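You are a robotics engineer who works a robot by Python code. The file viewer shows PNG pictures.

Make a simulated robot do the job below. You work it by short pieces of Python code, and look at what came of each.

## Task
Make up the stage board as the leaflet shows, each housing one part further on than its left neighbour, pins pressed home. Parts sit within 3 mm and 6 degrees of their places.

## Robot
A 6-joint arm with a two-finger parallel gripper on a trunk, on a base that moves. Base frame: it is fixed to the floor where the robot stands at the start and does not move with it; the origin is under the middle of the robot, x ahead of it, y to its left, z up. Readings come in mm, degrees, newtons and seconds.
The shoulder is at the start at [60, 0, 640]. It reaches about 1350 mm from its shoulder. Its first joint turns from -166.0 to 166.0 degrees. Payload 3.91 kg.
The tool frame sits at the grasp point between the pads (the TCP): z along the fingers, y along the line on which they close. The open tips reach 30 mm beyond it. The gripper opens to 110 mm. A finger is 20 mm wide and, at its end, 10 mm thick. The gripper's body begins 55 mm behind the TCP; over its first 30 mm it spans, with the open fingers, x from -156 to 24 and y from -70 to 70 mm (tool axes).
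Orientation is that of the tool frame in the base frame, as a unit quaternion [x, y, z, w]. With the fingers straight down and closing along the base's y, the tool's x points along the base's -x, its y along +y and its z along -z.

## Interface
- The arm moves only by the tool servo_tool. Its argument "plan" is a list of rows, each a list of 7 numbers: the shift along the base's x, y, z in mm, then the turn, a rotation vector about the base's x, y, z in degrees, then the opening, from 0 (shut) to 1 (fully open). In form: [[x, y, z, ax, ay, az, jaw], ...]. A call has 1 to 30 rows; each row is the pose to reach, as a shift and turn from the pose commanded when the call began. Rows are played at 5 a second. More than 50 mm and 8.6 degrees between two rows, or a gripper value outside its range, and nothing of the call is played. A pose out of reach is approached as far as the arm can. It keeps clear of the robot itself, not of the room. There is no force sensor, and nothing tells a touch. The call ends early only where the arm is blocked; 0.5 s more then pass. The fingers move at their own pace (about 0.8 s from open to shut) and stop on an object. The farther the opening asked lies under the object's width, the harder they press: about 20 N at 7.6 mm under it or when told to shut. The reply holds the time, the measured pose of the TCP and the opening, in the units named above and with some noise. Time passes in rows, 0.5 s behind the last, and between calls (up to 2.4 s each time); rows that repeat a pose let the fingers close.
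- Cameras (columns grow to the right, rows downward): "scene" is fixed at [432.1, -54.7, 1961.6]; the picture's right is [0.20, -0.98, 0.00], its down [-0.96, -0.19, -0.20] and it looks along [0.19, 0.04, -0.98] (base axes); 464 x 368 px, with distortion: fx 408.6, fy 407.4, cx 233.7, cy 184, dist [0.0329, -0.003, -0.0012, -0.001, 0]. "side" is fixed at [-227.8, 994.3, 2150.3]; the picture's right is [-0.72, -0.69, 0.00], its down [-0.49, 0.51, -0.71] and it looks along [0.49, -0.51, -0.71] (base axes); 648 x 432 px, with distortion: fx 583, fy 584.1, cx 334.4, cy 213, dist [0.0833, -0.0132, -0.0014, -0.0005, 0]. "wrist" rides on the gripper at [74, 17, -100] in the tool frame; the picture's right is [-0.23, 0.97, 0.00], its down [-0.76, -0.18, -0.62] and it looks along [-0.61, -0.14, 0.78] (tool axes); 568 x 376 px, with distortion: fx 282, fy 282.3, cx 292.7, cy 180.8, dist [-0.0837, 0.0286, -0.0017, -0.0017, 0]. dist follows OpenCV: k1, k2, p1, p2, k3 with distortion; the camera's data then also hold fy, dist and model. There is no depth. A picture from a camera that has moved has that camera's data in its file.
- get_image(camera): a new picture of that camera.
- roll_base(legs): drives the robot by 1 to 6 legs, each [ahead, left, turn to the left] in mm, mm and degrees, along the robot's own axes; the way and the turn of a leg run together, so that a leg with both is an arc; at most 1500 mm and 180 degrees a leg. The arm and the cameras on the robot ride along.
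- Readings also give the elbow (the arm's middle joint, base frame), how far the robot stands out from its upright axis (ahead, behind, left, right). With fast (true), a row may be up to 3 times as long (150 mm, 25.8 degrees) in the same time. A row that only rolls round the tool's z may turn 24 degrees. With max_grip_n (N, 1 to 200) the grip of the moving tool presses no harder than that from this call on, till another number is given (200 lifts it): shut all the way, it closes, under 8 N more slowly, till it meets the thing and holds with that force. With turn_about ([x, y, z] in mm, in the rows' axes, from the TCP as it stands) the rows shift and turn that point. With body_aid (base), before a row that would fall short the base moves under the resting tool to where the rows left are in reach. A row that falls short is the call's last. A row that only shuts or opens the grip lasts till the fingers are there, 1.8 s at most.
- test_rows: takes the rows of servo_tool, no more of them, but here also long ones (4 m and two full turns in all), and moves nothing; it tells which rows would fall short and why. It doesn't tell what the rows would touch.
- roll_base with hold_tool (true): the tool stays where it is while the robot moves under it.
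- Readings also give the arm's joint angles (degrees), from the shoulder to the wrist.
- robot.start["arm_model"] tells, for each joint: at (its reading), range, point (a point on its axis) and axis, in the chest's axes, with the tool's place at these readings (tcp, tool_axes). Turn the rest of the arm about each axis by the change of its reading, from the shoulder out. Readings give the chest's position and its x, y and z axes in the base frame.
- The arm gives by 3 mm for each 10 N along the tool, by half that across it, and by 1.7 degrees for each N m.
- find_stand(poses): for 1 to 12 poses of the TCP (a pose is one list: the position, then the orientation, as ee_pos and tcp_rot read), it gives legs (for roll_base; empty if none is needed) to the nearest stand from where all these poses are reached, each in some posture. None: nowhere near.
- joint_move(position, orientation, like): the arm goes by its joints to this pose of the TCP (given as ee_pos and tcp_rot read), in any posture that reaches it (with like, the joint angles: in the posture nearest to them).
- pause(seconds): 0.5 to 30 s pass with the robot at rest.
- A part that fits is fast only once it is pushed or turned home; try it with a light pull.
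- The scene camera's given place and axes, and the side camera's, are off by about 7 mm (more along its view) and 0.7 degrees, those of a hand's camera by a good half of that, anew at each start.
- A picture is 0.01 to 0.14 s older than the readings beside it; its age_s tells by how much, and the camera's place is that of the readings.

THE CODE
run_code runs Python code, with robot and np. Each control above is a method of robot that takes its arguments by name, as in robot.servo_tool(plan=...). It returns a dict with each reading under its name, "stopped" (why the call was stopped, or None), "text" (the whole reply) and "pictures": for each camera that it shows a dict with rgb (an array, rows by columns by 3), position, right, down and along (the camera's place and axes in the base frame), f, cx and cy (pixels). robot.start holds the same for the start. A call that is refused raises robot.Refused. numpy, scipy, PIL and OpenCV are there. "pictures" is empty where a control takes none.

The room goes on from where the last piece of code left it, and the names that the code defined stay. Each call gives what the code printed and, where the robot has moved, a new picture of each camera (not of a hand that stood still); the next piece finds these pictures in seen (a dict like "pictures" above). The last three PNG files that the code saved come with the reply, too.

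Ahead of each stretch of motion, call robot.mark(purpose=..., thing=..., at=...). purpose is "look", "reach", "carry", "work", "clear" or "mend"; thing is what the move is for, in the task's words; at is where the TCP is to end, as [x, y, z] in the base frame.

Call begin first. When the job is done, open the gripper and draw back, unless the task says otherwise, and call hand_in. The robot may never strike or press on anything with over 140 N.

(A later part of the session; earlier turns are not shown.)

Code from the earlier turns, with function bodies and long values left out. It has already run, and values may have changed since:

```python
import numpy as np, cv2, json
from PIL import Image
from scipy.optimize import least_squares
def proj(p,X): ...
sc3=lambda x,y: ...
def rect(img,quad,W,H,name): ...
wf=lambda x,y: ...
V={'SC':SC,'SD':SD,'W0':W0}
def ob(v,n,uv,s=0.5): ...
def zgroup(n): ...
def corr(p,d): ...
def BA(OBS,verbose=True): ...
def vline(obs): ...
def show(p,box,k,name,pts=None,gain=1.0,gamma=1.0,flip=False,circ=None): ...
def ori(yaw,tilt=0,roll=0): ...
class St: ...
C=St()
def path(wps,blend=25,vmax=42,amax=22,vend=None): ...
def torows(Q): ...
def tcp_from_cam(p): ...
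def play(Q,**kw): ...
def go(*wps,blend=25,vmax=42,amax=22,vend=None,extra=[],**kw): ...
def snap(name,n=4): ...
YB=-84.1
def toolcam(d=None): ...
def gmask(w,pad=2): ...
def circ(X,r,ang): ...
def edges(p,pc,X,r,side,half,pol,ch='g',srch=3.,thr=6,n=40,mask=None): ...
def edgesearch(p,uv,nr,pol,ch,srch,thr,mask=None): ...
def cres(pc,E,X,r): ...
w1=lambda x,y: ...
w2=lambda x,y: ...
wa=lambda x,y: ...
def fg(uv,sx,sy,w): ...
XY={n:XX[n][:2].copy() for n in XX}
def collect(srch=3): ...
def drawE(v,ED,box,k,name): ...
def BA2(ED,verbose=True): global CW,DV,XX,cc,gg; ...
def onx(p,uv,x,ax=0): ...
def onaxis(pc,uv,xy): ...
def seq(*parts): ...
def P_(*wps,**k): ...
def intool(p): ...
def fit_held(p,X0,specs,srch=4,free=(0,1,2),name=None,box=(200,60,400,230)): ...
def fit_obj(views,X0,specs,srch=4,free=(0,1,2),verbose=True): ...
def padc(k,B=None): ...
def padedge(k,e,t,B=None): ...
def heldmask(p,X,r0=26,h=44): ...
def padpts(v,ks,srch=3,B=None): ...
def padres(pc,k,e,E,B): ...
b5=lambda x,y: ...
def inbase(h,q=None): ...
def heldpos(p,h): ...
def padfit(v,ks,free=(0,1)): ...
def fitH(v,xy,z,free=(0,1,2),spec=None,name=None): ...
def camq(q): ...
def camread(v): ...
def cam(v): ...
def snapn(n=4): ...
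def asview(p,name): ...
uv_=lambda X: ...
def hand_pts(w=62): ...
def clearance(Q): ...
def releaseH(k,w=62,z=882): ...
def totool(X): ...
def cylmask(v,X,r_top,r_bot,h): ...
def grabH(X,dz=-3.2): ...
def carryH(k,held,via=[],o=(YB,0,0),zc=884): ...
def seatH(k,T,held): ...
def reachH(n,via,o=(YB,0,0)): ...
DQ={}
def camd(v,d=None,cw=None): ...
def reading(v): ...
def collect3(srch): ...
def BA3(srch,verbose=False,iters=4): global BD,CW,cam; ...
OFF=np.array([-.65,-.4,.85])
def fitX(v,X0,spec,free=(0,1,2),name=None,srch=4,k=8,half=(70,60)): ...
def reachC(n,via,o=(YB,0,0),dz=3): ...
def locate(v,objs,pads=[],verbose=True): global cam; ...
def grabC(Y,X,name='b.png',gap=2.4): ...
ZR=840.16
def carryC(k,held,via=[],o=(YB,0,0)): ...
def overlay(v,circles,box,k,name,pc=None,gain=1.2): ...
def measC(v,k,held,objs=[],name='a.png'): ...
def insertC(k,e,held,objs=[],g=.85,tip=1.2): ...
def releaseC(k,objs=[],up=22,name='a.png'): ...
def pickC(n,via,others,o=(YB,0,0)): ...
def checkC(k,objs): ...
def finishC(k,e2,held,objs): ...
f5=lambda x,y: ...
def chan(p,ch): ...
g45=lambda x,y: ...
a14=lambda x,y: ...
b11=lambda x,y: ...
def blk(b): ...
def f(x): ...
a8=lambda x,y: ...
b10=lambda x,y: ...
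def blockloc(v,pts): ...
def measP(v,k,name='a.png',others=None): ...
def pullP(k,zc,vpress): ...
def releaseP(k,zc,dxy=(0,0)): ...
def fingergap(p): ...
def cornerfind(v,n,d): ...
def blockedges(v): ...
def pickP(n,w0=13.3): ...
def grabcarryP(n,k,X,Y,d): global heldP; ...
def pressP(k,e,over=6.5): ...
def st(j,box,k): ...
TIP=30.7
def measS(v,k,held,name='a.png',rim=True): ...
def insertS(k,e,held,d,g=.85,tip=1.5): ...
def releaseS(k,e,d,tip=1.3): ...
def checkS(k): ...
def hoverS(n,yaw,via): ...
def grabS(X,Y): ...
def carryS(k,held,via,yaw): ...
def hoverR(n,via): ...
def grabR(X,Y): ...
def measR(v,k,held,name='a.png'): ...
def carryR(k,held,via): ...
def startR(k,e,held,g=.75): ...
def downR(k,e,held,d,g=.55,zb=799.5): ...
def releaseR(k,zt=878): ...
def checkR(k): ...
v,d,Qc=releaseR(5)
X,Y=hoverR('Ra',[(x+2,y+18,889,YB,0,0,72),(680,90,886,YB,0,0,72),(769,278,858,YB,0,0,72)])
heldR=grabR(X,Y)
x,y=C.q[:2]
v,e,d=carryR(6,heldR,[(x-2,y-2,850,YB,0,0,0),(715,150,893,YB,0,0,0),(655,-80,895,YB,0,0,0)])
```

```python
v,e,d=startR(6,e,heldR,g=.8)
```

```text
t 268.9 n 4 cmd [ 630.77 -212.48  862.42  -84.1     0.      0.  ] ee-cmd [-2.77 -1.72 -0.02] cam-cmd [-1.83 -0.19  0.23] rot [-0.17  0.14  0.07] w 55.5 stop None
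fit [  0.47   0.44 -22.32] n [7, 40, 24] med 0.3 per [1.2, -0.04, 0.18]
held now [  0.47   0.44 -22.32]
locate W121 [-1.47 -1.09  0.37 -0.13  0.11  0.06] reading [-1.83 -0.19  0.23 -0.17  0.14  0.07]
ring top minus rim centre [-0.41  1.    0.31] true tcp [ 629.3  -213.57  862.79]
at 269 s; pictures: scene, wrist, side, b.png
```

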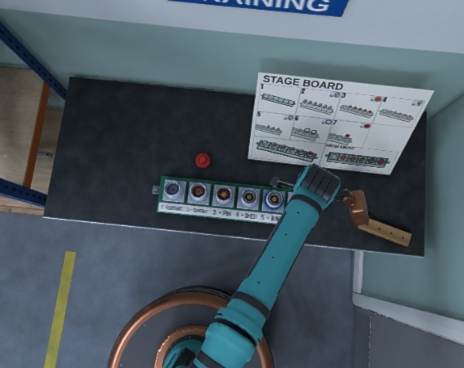

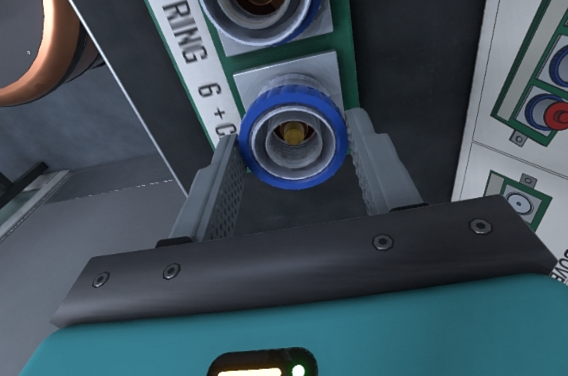

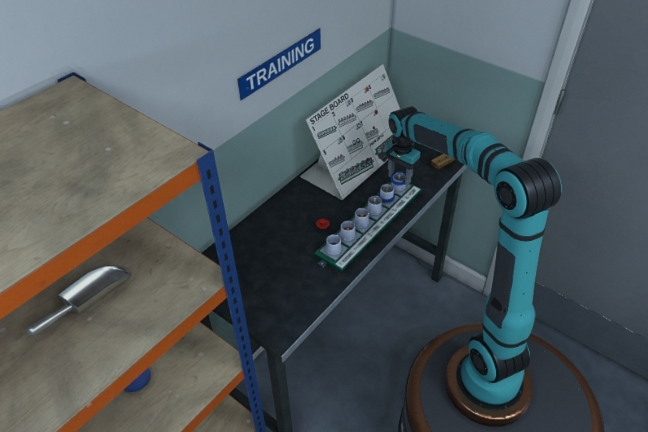

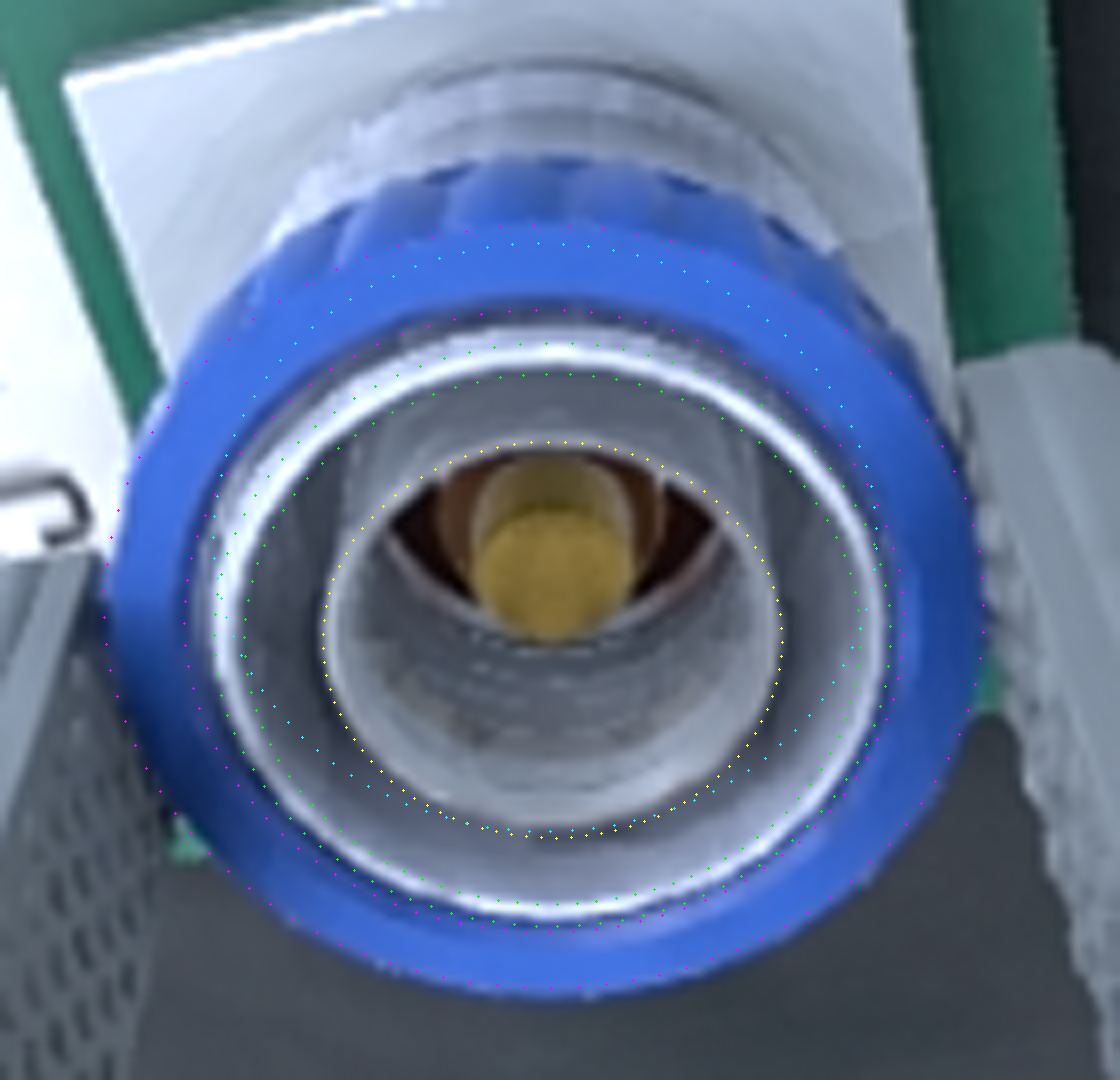

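```python
v,e,d=downR(6,e,heldR,d,zb=799.8)
```

```text
t 270.4 n 7 cmd [ 631.08 -212.97  832.77  -84.1     0.      0.  ] ee-cmd [-0.58 -0.23  2.03] cam-cmd [-0.85 -0.21  1.87] rot [-0.01  0.13  0.05] w 55.5 stop None
fit [  0.31  -0.07 -22.32] n [10, 40] med 0.25 per [1.12, 0.02]
held now [  0.31  -0.07 -22.32]
locate W122 [-0.58 -0.7   1.28 -0.02  0.1   0.03] reading [-0.85 -0.21  1.87 -0.01  0.13  0.05]
ring top minus rim centre [  0.79   0.9  -28.43] true tcp [ 630.5  -213.67  834.05]
at 270 s; pictures: scene, wrist, side, b.png
```

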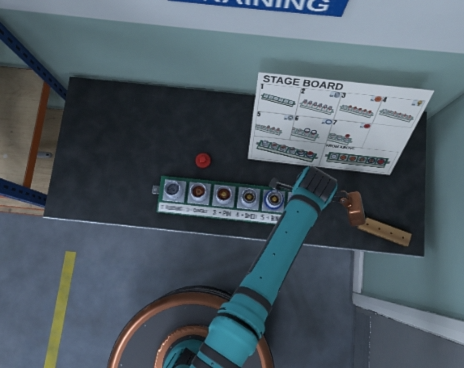

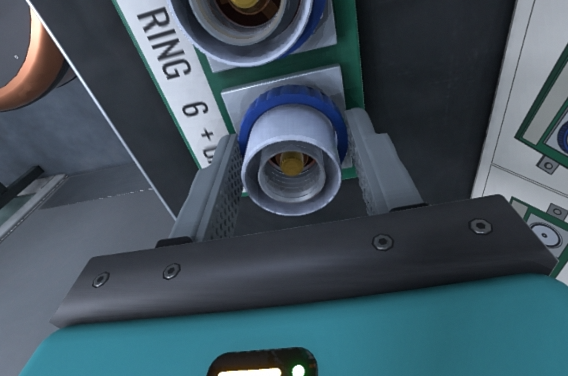

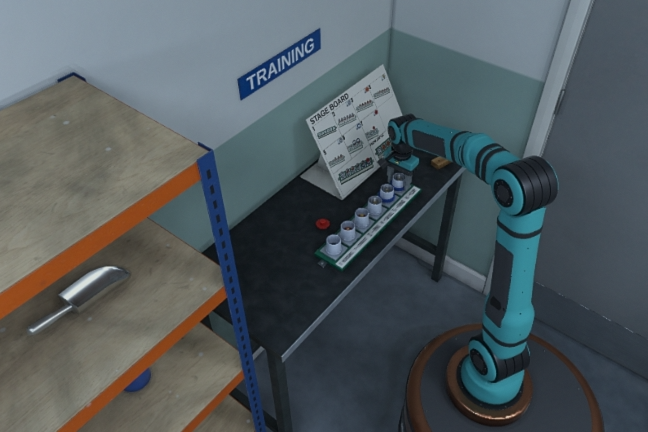

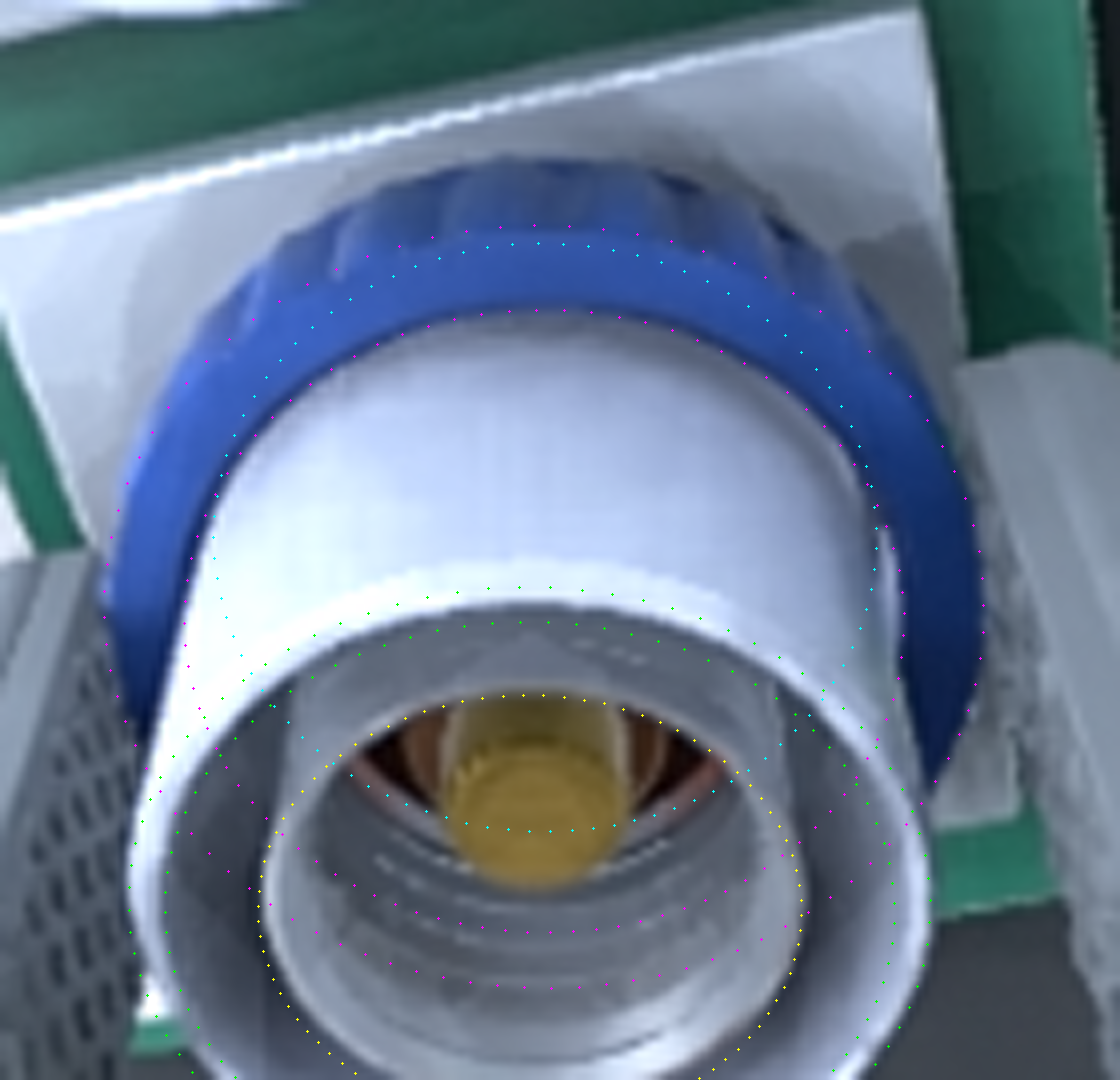

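```python
v,d,Qc=releaseR(6)
```

```text
t 272.2 n 5 cmd [ 631.08 -212.97  878.    -84.1     0.      0.  ] ee-cmd [-2.18 -4.23  2.7 ] cam-cmd [-1.2  -2.2   2.45] rot [ 0.17 -0.19  0.12] w 72.5 stop None
locate W123 [-0.17 -2.96  2.13  0.09 -0.16  0.09] reading [-1.2  -2.2   2.45  0.17 -0.19  0.12]
fit [ 630.05 -210.96  838.03] n [40] med 0.12 per [0.0]
rim-map [0.4  1.09] rel pad [0.07 0.88]
fit [ 629.4  -211.74  808.83] n [19] med 0.42 per [0.21]
ring - rim [ -0.65  -0.78 -29.2 ]
at 272 s; pictures: scene, wrist, side, b.png
```

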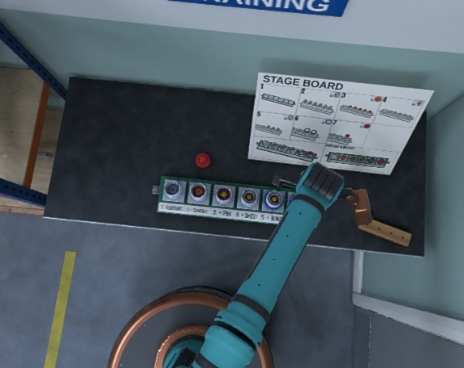

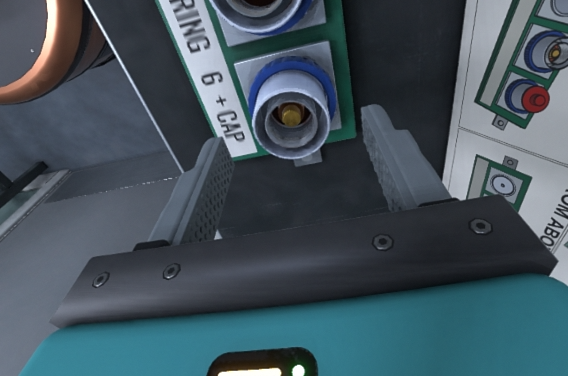

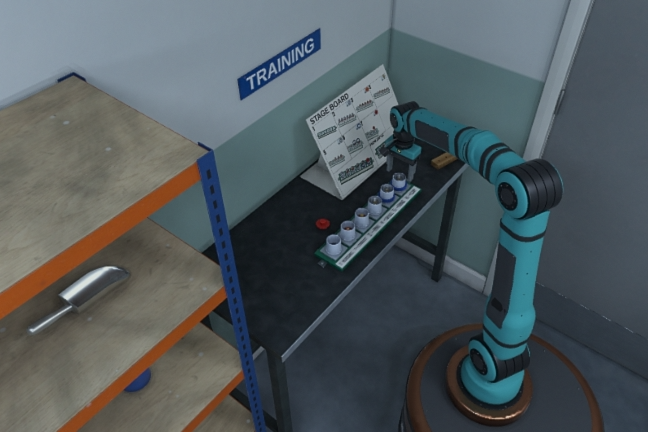

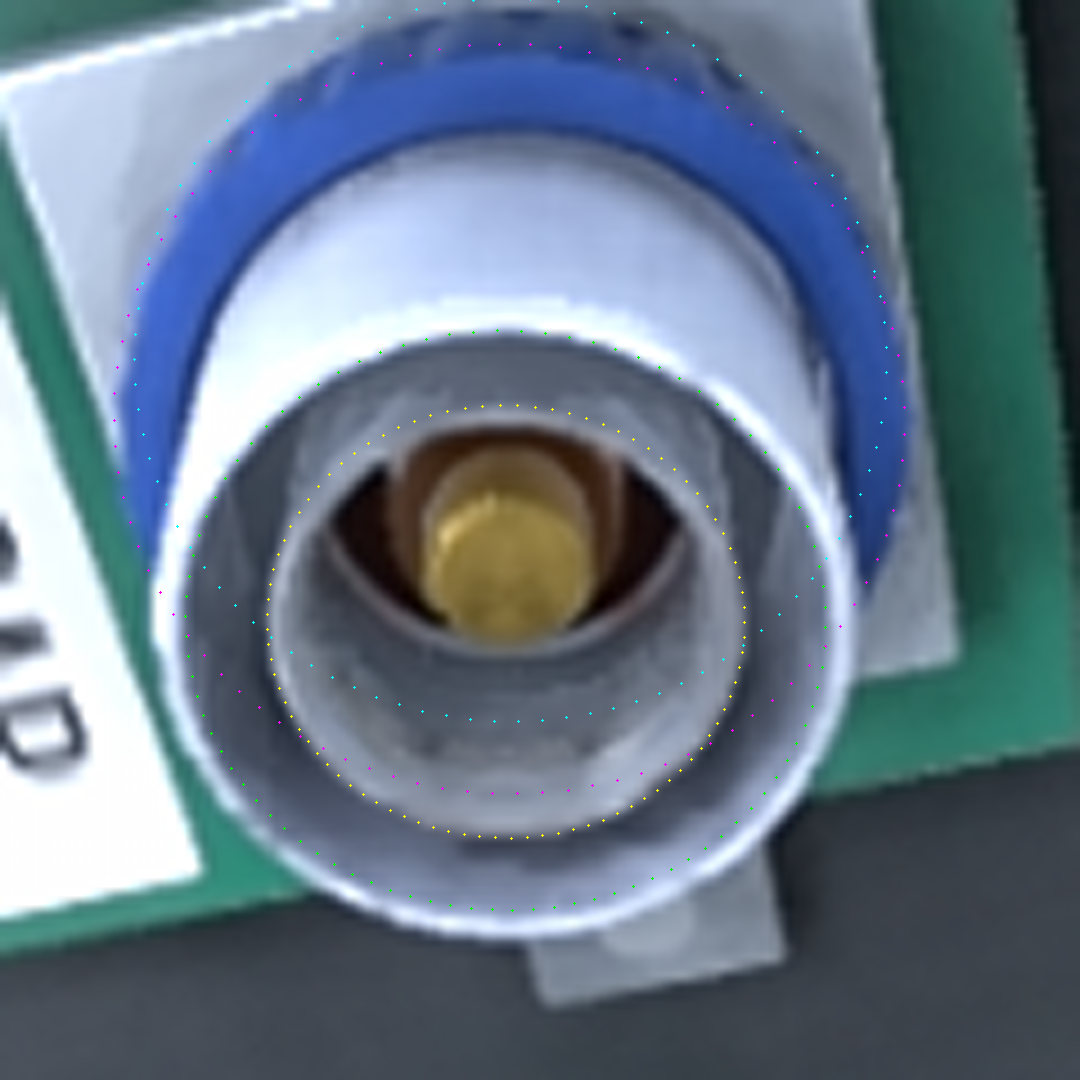

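```python
XY['Q6']=Qc[:2]+d[:2]
L=[]
for j in V:
    try: pc=camd(j,DQ[j]) if j in DQ else cam(j)
    except Exception as ex: continue
    X=np.r_[XY['K'],790];dd=X-pc['position']
    if dd@pc['along']<20: continue
    uv=proj(pc,X)[0]
    if 30<uv[0]<538 and 20<uv[1]<200 and V[j]['rgb'].shape[1]==568:
        px=V[j]['rgb'][int(uv[1]),int(uv[0])].astype(int)
        if px[0]>px[1]*1.6: L.append((j,uv,np.linalg.norm(dd),pc))
for l in L: print(l[0],l[1].round(),round(l[2]),l[3]['position'].round())
L.sort(key=lambda l:l[2]);ims=[]
for j,uv,dd,pc in L[:8]:
    x0=int(np.clip(uv[0]-45,0,568-90));y0=int(np.clip(uv[1]-40,0,376-80));ims.append(show(V[j],(x0,y0,x0+90,y0+80),5,None,gain=1.4))
while len(ims)%4: ims.append(ims[0]*0)
Image.fromarray(np.vstack([np.hstack(ims[i:i+4]) for i in range(0,len(ims),4)])).save('a.png');print([l[0] for l in L[:8]])
```

```text
W26 [466.  80.] 193 [609. 147. 948.]
W27 [474.  84.] 184 [610. 146. 938.]
W28 [437.  61.] 225 [611. 147. 987.]
W31 [448. 177.] 230 [605. 219. 949.]
W32 [456. 188.] 223 [603. 219. 937.]
W33 [432. 151.] 257 [602. 219. 985.]
W36 [440.  64.] 224 [609. 148. 984.]
W37 [444.  66.] 215 [610. 147. 974.]
W38 [431.  57.] 233 [612. 147. 996.]
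['W27', 'W26', 'W37', 'W32', 'W36', 'W28', 'W31', 'W38']
at 272 s; pictures: a.png
```

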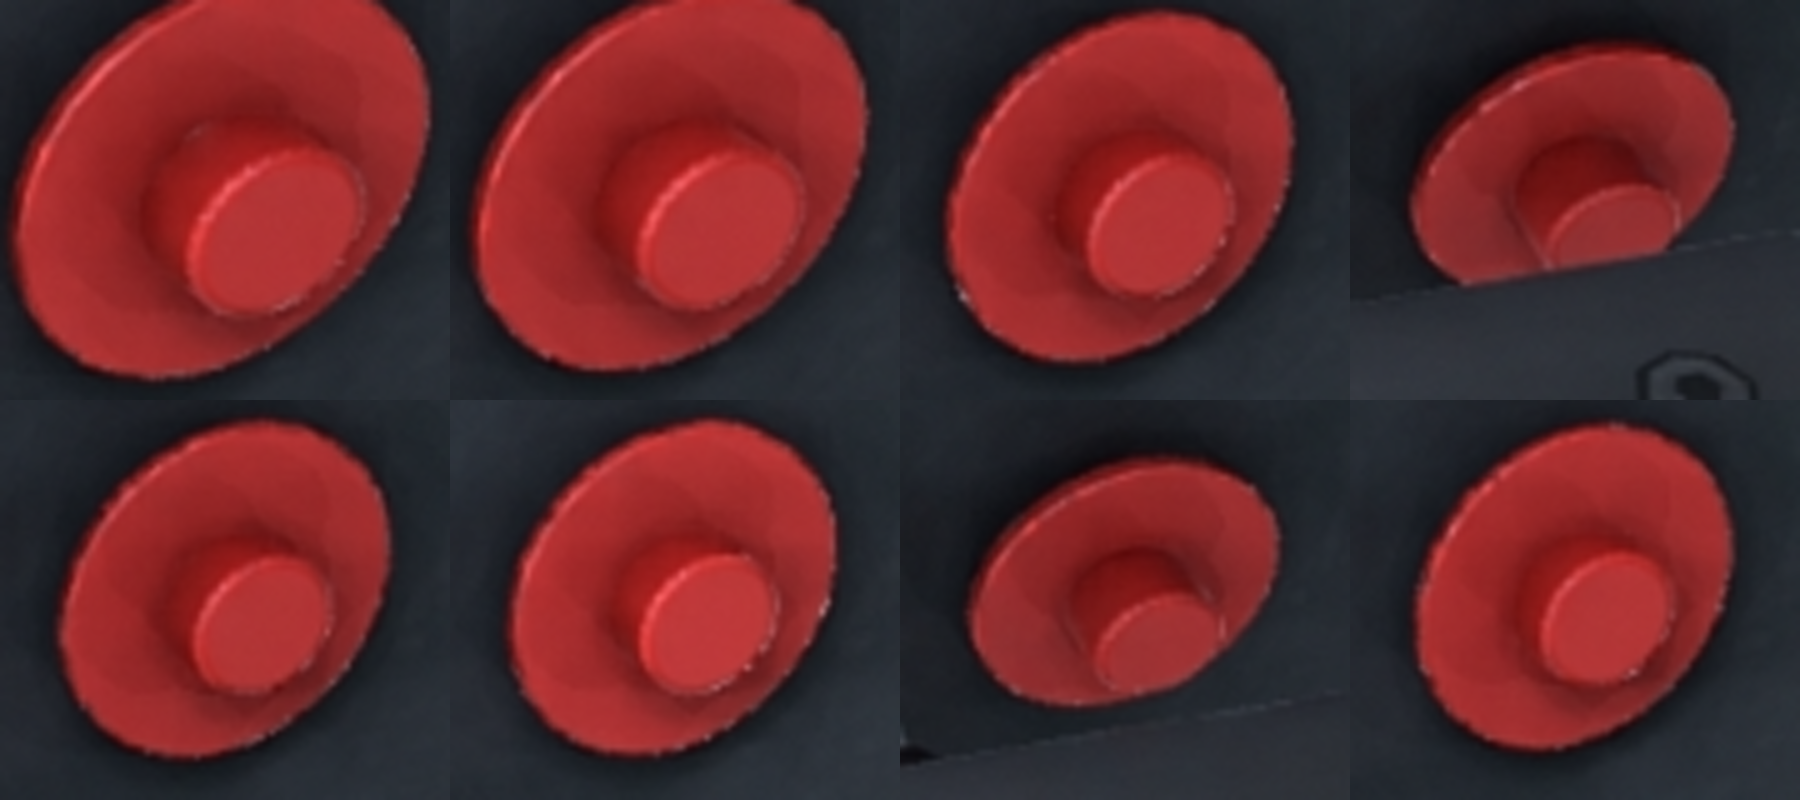

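```python
j,uv,dd,pc=L[0];x0=int(np.clip(uv[0]-45,0,568-90));y0=int(np.clip(uv[1]-40,0,376-80))
top=np.array([(187,270),(200,222),(250,168),(310,146),(350,165),(366,205),(345,258),(300,300),(245,316),(205,302)])/5-.5+[x0,y0]
base=np.array([(142,210),(160,165),(200,128),(245,115),(148,245)])/5-.5+[x0,y0]
Kc,E=fit_obj([(V[j],pc)],np.r_[XY['K'],786.6],[(0,22.36,180,80,-1,'k'),(0,22.36,0,80,-1,'k')],3,(0,1))
for P in(top,base):
    s=least_squares(lambda a:cres(pc,P,np.r_[Kc[:2],a[0]],a[1]),[795,8]);print(s.x,s.fun.round(1))
disc_top=np.array([(22,232),(45,160),(100,75),(160,20)])/5-.5+[x0,y0]
s=least_squares(lambda a:cres(pc,disc_top,np.r_[Kc[:2],a[0]],22.0),[787]);print(s.x,s.fun.round(1))
```

```text
fit [700.9   83.58 786.6 ] n [40, 40] med 0.25 per [0.12, 0.0]
[799.18   8.92] [ 0.4 -0.3 -0.3  0.4 -0.3  0.1 -0.1  0.  -0.  -0.1]
[787.26   8.51] [-0.2 -0.1  0.2  0.2 -0.1]
[788.08] [-0.  -0.7 -0.1  0.9]
at 272 s; pictures: none, as the robot has not moved
```

```python
XY['K']=Kc[:2].copy();ZK=799.2;GK=9.3
KS=[(-12.6,22.36,180,60,-1,'k'),(-12.6,22.36,0,75,-1,'k')]
X=np.r_[XY['K'],ZK]-OFF;T=X+[0,0,TIP-GK];x,y=C.q[:2]
robot.mark(purpose='reach',thing='cap',at=[round(a) for a in T])
Q=path([(x+1,y+18,889,YB,0,0,68),(665,-20,888,YB,0,0,44),(T[0]-1,T[1]-8,866,YB,0,0,32),(T[0],T[1],T[2]+26,YB,0,0,32),(T[0],T[1],T[2]+4,YB,0,0,32)],blend=20,vend=8);cl=clearance(Q);print(cl);assert min(cl.values())>15
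play(Q);v=snapn(4);rd=reading(v)
Y=fitX(v,X,KS,name='c.png',srch=4,k=7,half=(75,60));print('seen-map',Y-X,'reading',rd)
Y2=fitX(v,np.r_[Y[:2],ZK-rd[2]],KS,free=(0,1));print(Y2-X)
overlay(v,[(Y2,8.9,(0,255,0)),(Y2-[0,0,11.9],8.5,(0,255,255)),(Y2-[0,0,12.6],22.36,(255,255,0))],(230,70,360,190),8,'b.png')
```

```text
{'wall': 175, 'rack': 394, 'rwall': 237, 'leaf': 36}
t 275.8 n 12 cmd [701.55  83.98 823.75 -84.1    0.     0.  ] ee-cmd [-2.35 -0.18  1.45] cam-cmd [-3.16  1.4   2.04] rot [-0.05  0.15 -0.11] w 32.6 stop None
fit [702.66  81.63 797.85] n [29, 32] med 0.13 per [-0.01, 0.01]
seen-map [ 1.11 -2.35 -0.5 ] reading [-3.16  1.4   2.04 -0.05  0.15 -0.11]
fit [702.56  81.27 797.16] n [29, 32] med 0.25 per [0.24, 0.25]
[ 1.01 -2.71 -1.19]
at 276 s; pictures: scene, wrist, side, c.png, b.png
```

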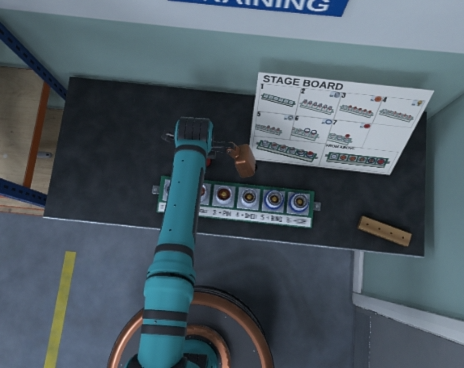

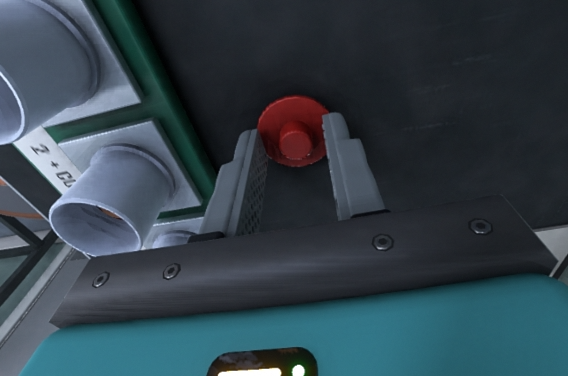

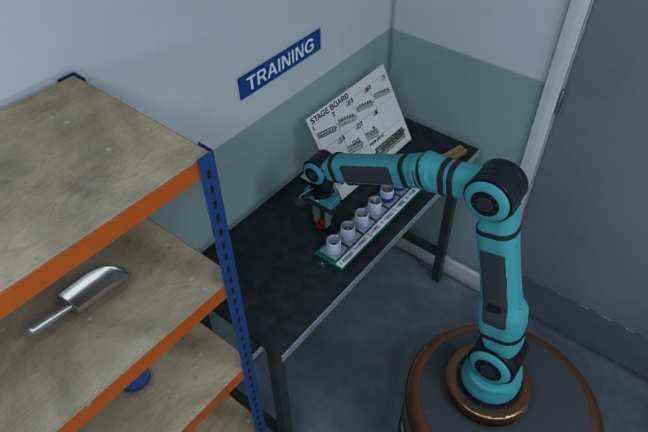

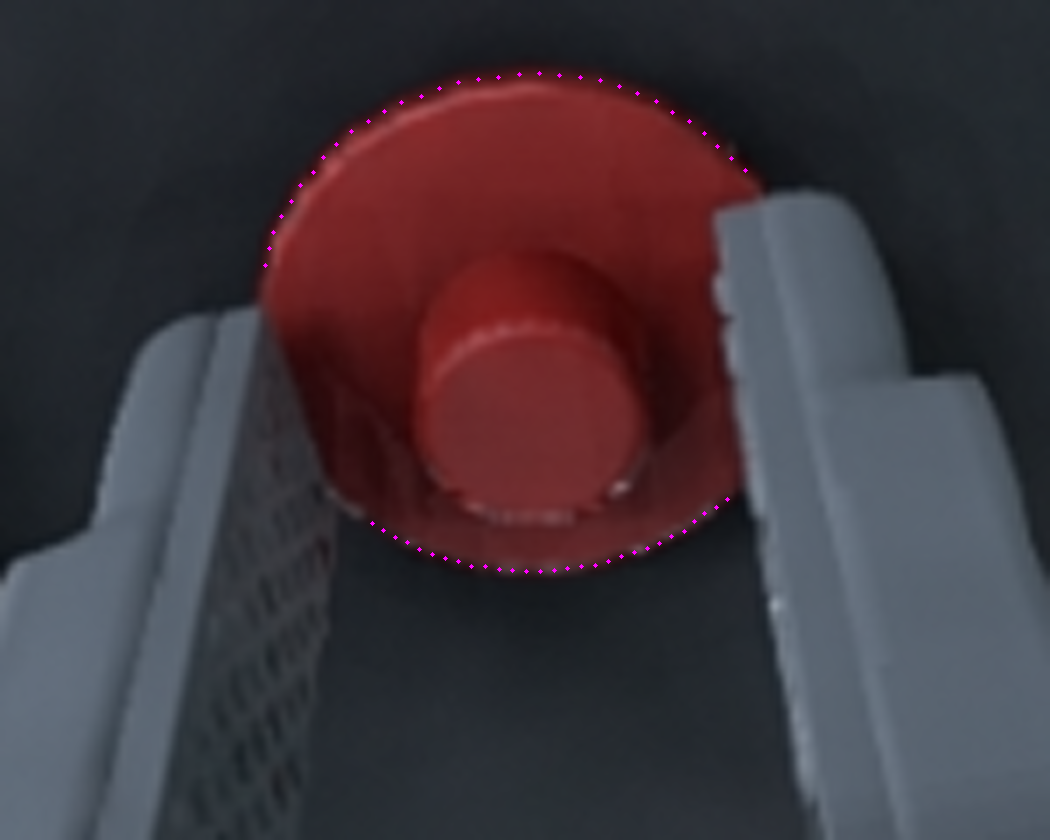

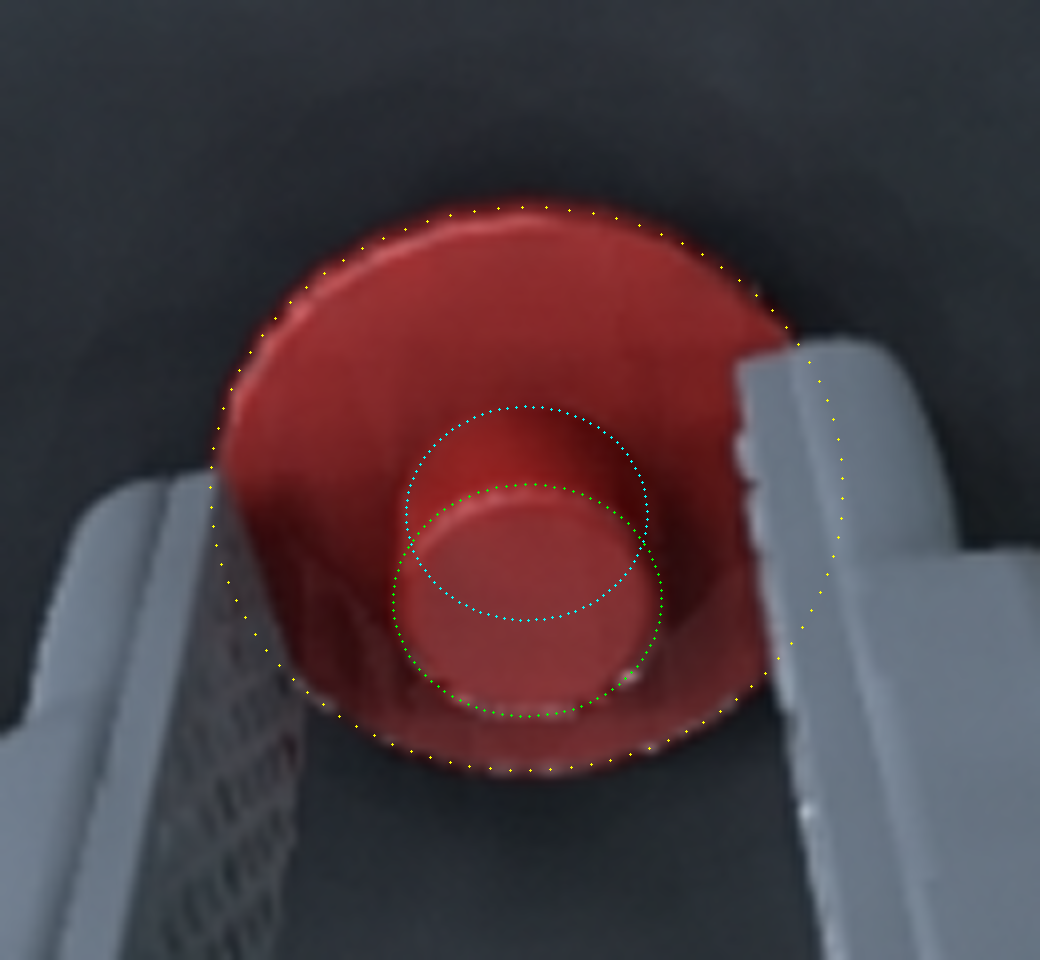

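```python
Y=.5*(Y+Y2);T=X+.8*(Y-X)+[0,0,TIP-GK]
r=play(seq(P_((*T,YB,0,0,29),amax=4),('jaw',0)));assert 14<r['width']<19;v=snapn(4)
KH=[(-12.6,22.36,180,20,-1,'k'),(-12.6,22.36,0,60,-1,'k')]
zz=ZK-C.q[2]-reading(v)[2];print('z from reading',zz)
h0=fit_held(V[v],[0,0,zz],KH,srch=3,name='c.png',box=(230,70,360,190));h1=fit_held(V[v],[0,0,zz],KH,srch=3,free=(0,1));heldK=.5*(h0+h1);print(heldK)
def measK(v,held,name='a.png'):
    Y=C.q[:3]+inbase(held);V[v]['mask']=cylmask(v,Y-[0,0,11.7],22.6,22.6,3)
    d=locate(v,['Q4','Q5'],[4,5,6]);Qc=np.r_[XY['Q6'],ZR]-d[:3]
    e=Y-Qc;print('knob top minus rim centre',e,'true tcp',C.q[:3]+d[:3])
    overlay(v,[(Qc,19.87,(0,255,0)),(Qc,21.82,(0,255,0)),(Y,8.9,(255,255,0)),(Y-[0,0,12.6],22.36,(0,255,255))],(235,60,355,180),9,name,gain=1.4)
    return e,d
H=np.r_[XY['Q6'],ZR+20.7+3]-OFF-inbase(heldK);x,y=C.q[:2]
robot.mark(purpose='carry',thing='cap',at=[round(H[0]),round(H[1]),876])
Q=path([(x,y,866,YB,0,0,0),(x-18,y-45,900,YB,0,0,0),(650,-100,902,YB,0,0,0),(H[0],H[1],902,YB,0,0,0),(*H,YB,0,0,0)],blend=18,vend=7);cl=clearance(Q);print(cl);assert min(cl.values())>15
play(Q);v=snapn(6);print('held now',fit_held(V[v],heldK,KH,srch=2,free=(0,1)))
e,d=measK(v,heldK)
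```

```text
t 276.9 n 3 cmd [702.4   81.96 819.08 -84.1    0.     0.  ] ee-cmd [-2.   -0.16  1.22] cam-cmd [-1.89  1.2   0.98] rot [ 0.   -0.22 -0.05] w 16.9 stop None
z from reading -20.859557303379688
fit [  0.43   0.26 -20.25] n [33, 40] med 0.11 per [0.02, 0.01]
fit [  0.12   0.31 -20.86] n [33, 40] med 0.25 per [0.13, 0.12]
[  0.27   0.29 -20.56]
{'wall': 175, 'rack': 396, 'rwall': 226, 'leaf': 39}
t 280.6 n 13 cmd [ 630.85 -213.77  883.57  -84.1     0.      0.  ] ee-cmd [-0.55 -1.23  1.13] cam-cmd [ 0.67 -0.36  0.83] rot [ 0.06 -0.13 -0.09] w 16.9 stop None
fit [  0.2    0.13 -20.56] n [33, 40] med 0.12 per [0.0, -0.06]
held now [  0.2    0.13 -20.56]
locate W126 [ 1.04 -1.19  0.8   0.02 -0.11 -0.07] reading [ 0.67 -0.36  0.83  0.06 -0.13 -0.09]
knob top minus rim centre [ 1.69 -0.79 23.65] true tcp [ 631.89 -214.96  884.36]
at 281 s; pictures: scene, wrist, side, c.png, a.png
```

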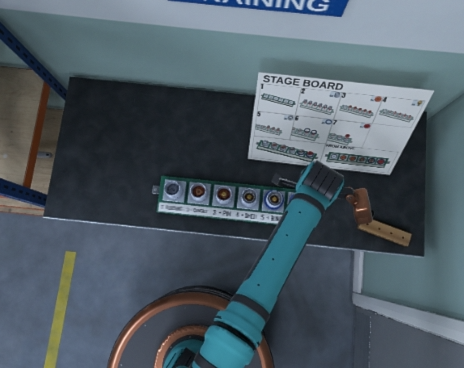

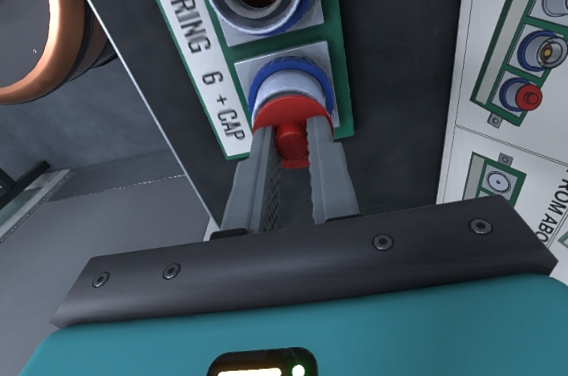

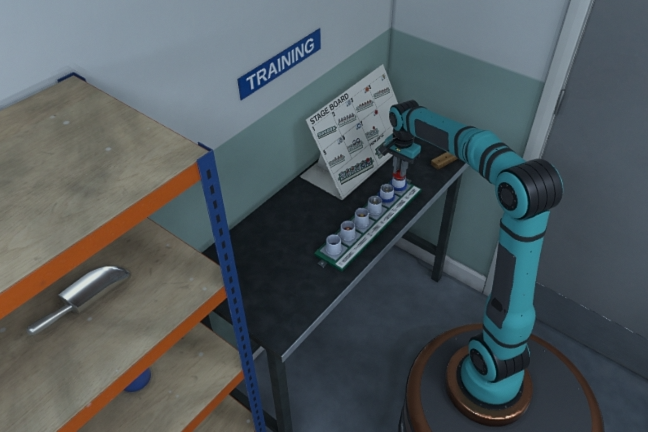

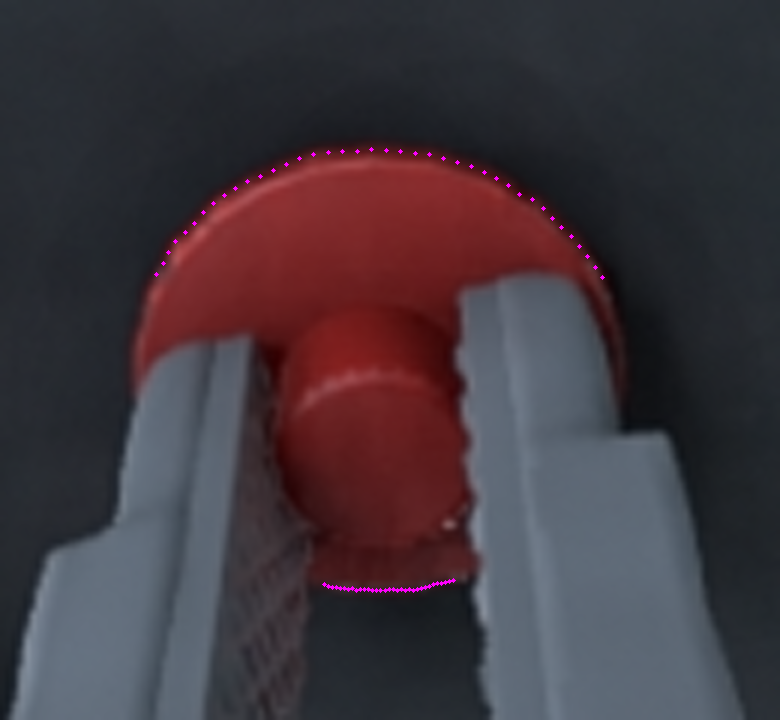

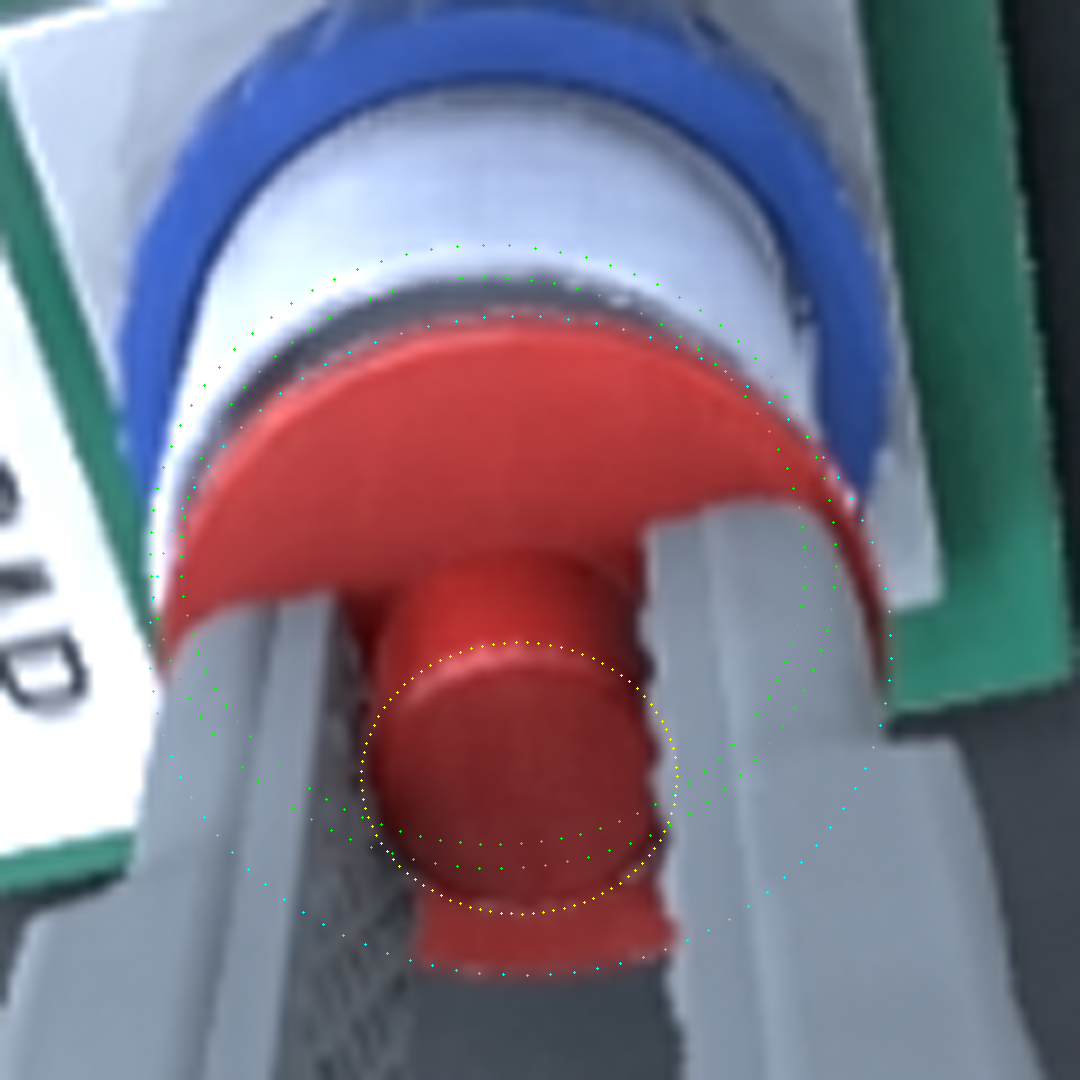

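```python
x,y=C.q[:2]+[-1.1,.6];z0=C.q[2];z1=z0-(e[2]-14.4)-1.2
play([np.array([x,y,z0+(z1-z0)*f,YB,0,0,0]) for f in(.04,.24,.55,.83,1)]);v=snapn(8)
print('held now',fit_held(V[v],heldK,KH,srch=2,free=(0,1)))
e,d=measK(v,heldK,'b.png')
```

```text
t 281.9 n 5 cmd [ 629.75 -213.17  873.12  -84.1     0.      0.  ] ee-cmd [-0.75 -1.93  0.68] cam-cmd [-0.88 -0.83  1.5 ] rot [-0.03 -0.11 -0.1 ] w 16.9 stop None
fit [  0.25   0.22 -20.56] n [33, 40] med 0.12 per [-0.12, -0.12]
held now [  0.25   0.22 -20.56]
locate W127 [-0.55 -1.46  1.56 -0.02 -0.09 -0.04] reading [-0.88 -0.83  1.5  -0.03 -0.11 -0.1 ]
knob top minus rim centre [-1.   -0.46 13.97] true tcp [ 629.2  -214.63  874.69]
at 282 s; pictures: scene, wrist, side, b.png
```

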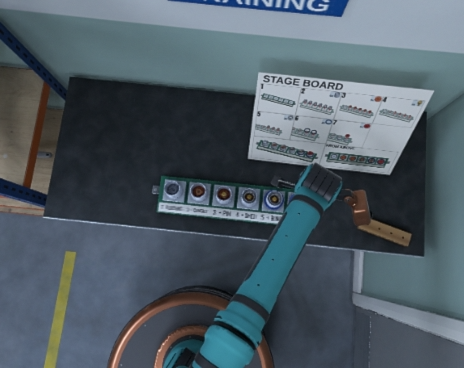

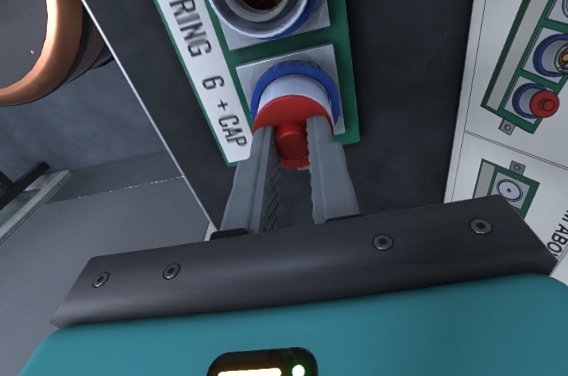

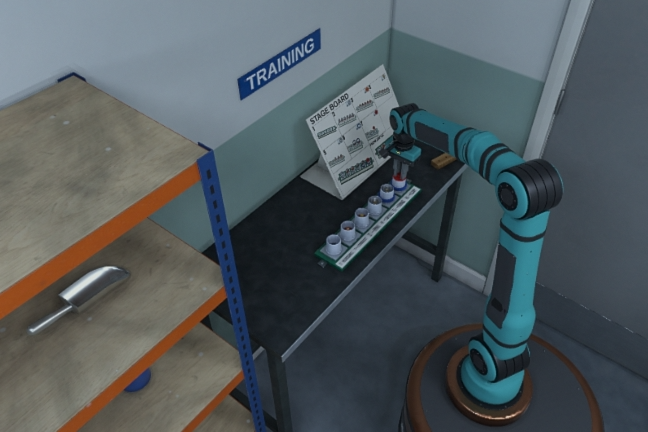

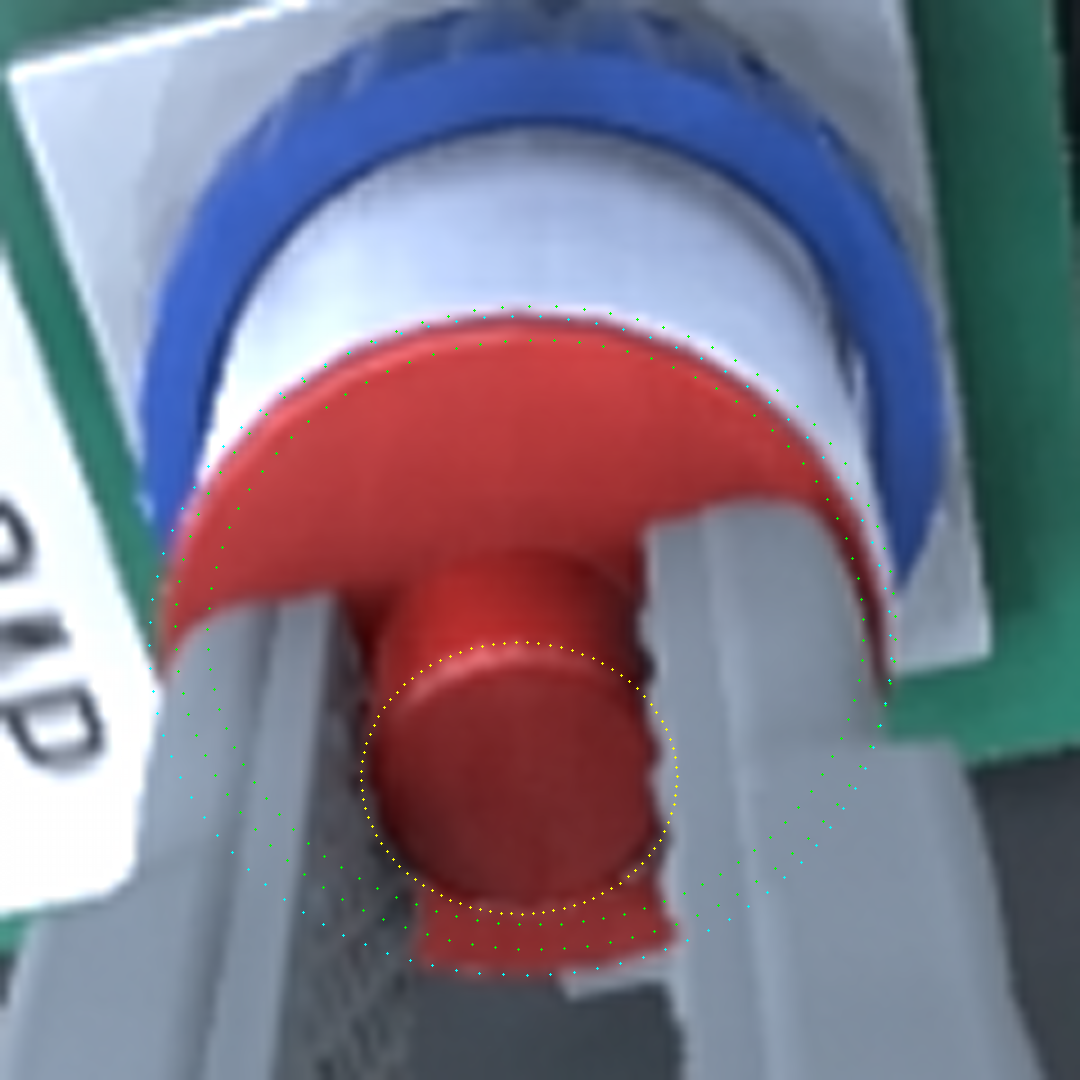

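```python
x,y,z=C.q[:3];robot.mark(purpose='clear',thing='cap',at=[round(x),round(y),900])
play([np.array([x,y,z,YB,0,0,32])]+[np.array([x,y,z+(900-z)*f,YB,0,0,j]) for f,j in((.12,36),(.5,46),(.88,56),(1,60))]);v=snapn(8)
d=locate(v,['Q4','Q5'],[4,5,6]);Qc=np.r_[XY['Q6'],ZR]-d[:3]
Y=fitX(v,Qc+[0,0,14],[(-12.6,22.36,180,85,-1,'k'),(-12.6,22.36,0,85,-1,'k')],srch=3);print('cap knob top - rim',Y-Qc,'rel pad',Y[:2]+d[:2]-padc(6)[:2])
overlay(v,[(Y,8.9,(255,255,0)),(Y-[0,0,11.9],8.5,(0,255,0)),(Y-[0,0,12.6],22.36,(0,255,255)),(Qc-[0,0,28.5],28.17,(255,0,255))],(235,45,355,165),9,'b.png',gain=1.4)
```

```text
t 283.6 n 5 cmd [ 629.75 -213.17  900.    -84.1     0.      0.  ] ee-cmd [-1.15 -0.63  0.4 ] cam-cmd [-0.73 -0.08  1.48] rot [ 0.12  0.18 -0.05] w 59.9 stop None
locate W128 [ 0.11 -0.53  0.98  0.07  0.09 -0.04] reading [-0.73 -0.08  1.48  0.12  0.18 -0.05]
fit [ 627.97 -214.55  851.67] n [40, 40] med 0.13 per [0.05, 0.0]
cap knob top - rim [-1.81 -1.15 12.49] rel pad [-1.74 -0.27]
at 284 s; pictures: scene, wrist, side, b.png
```

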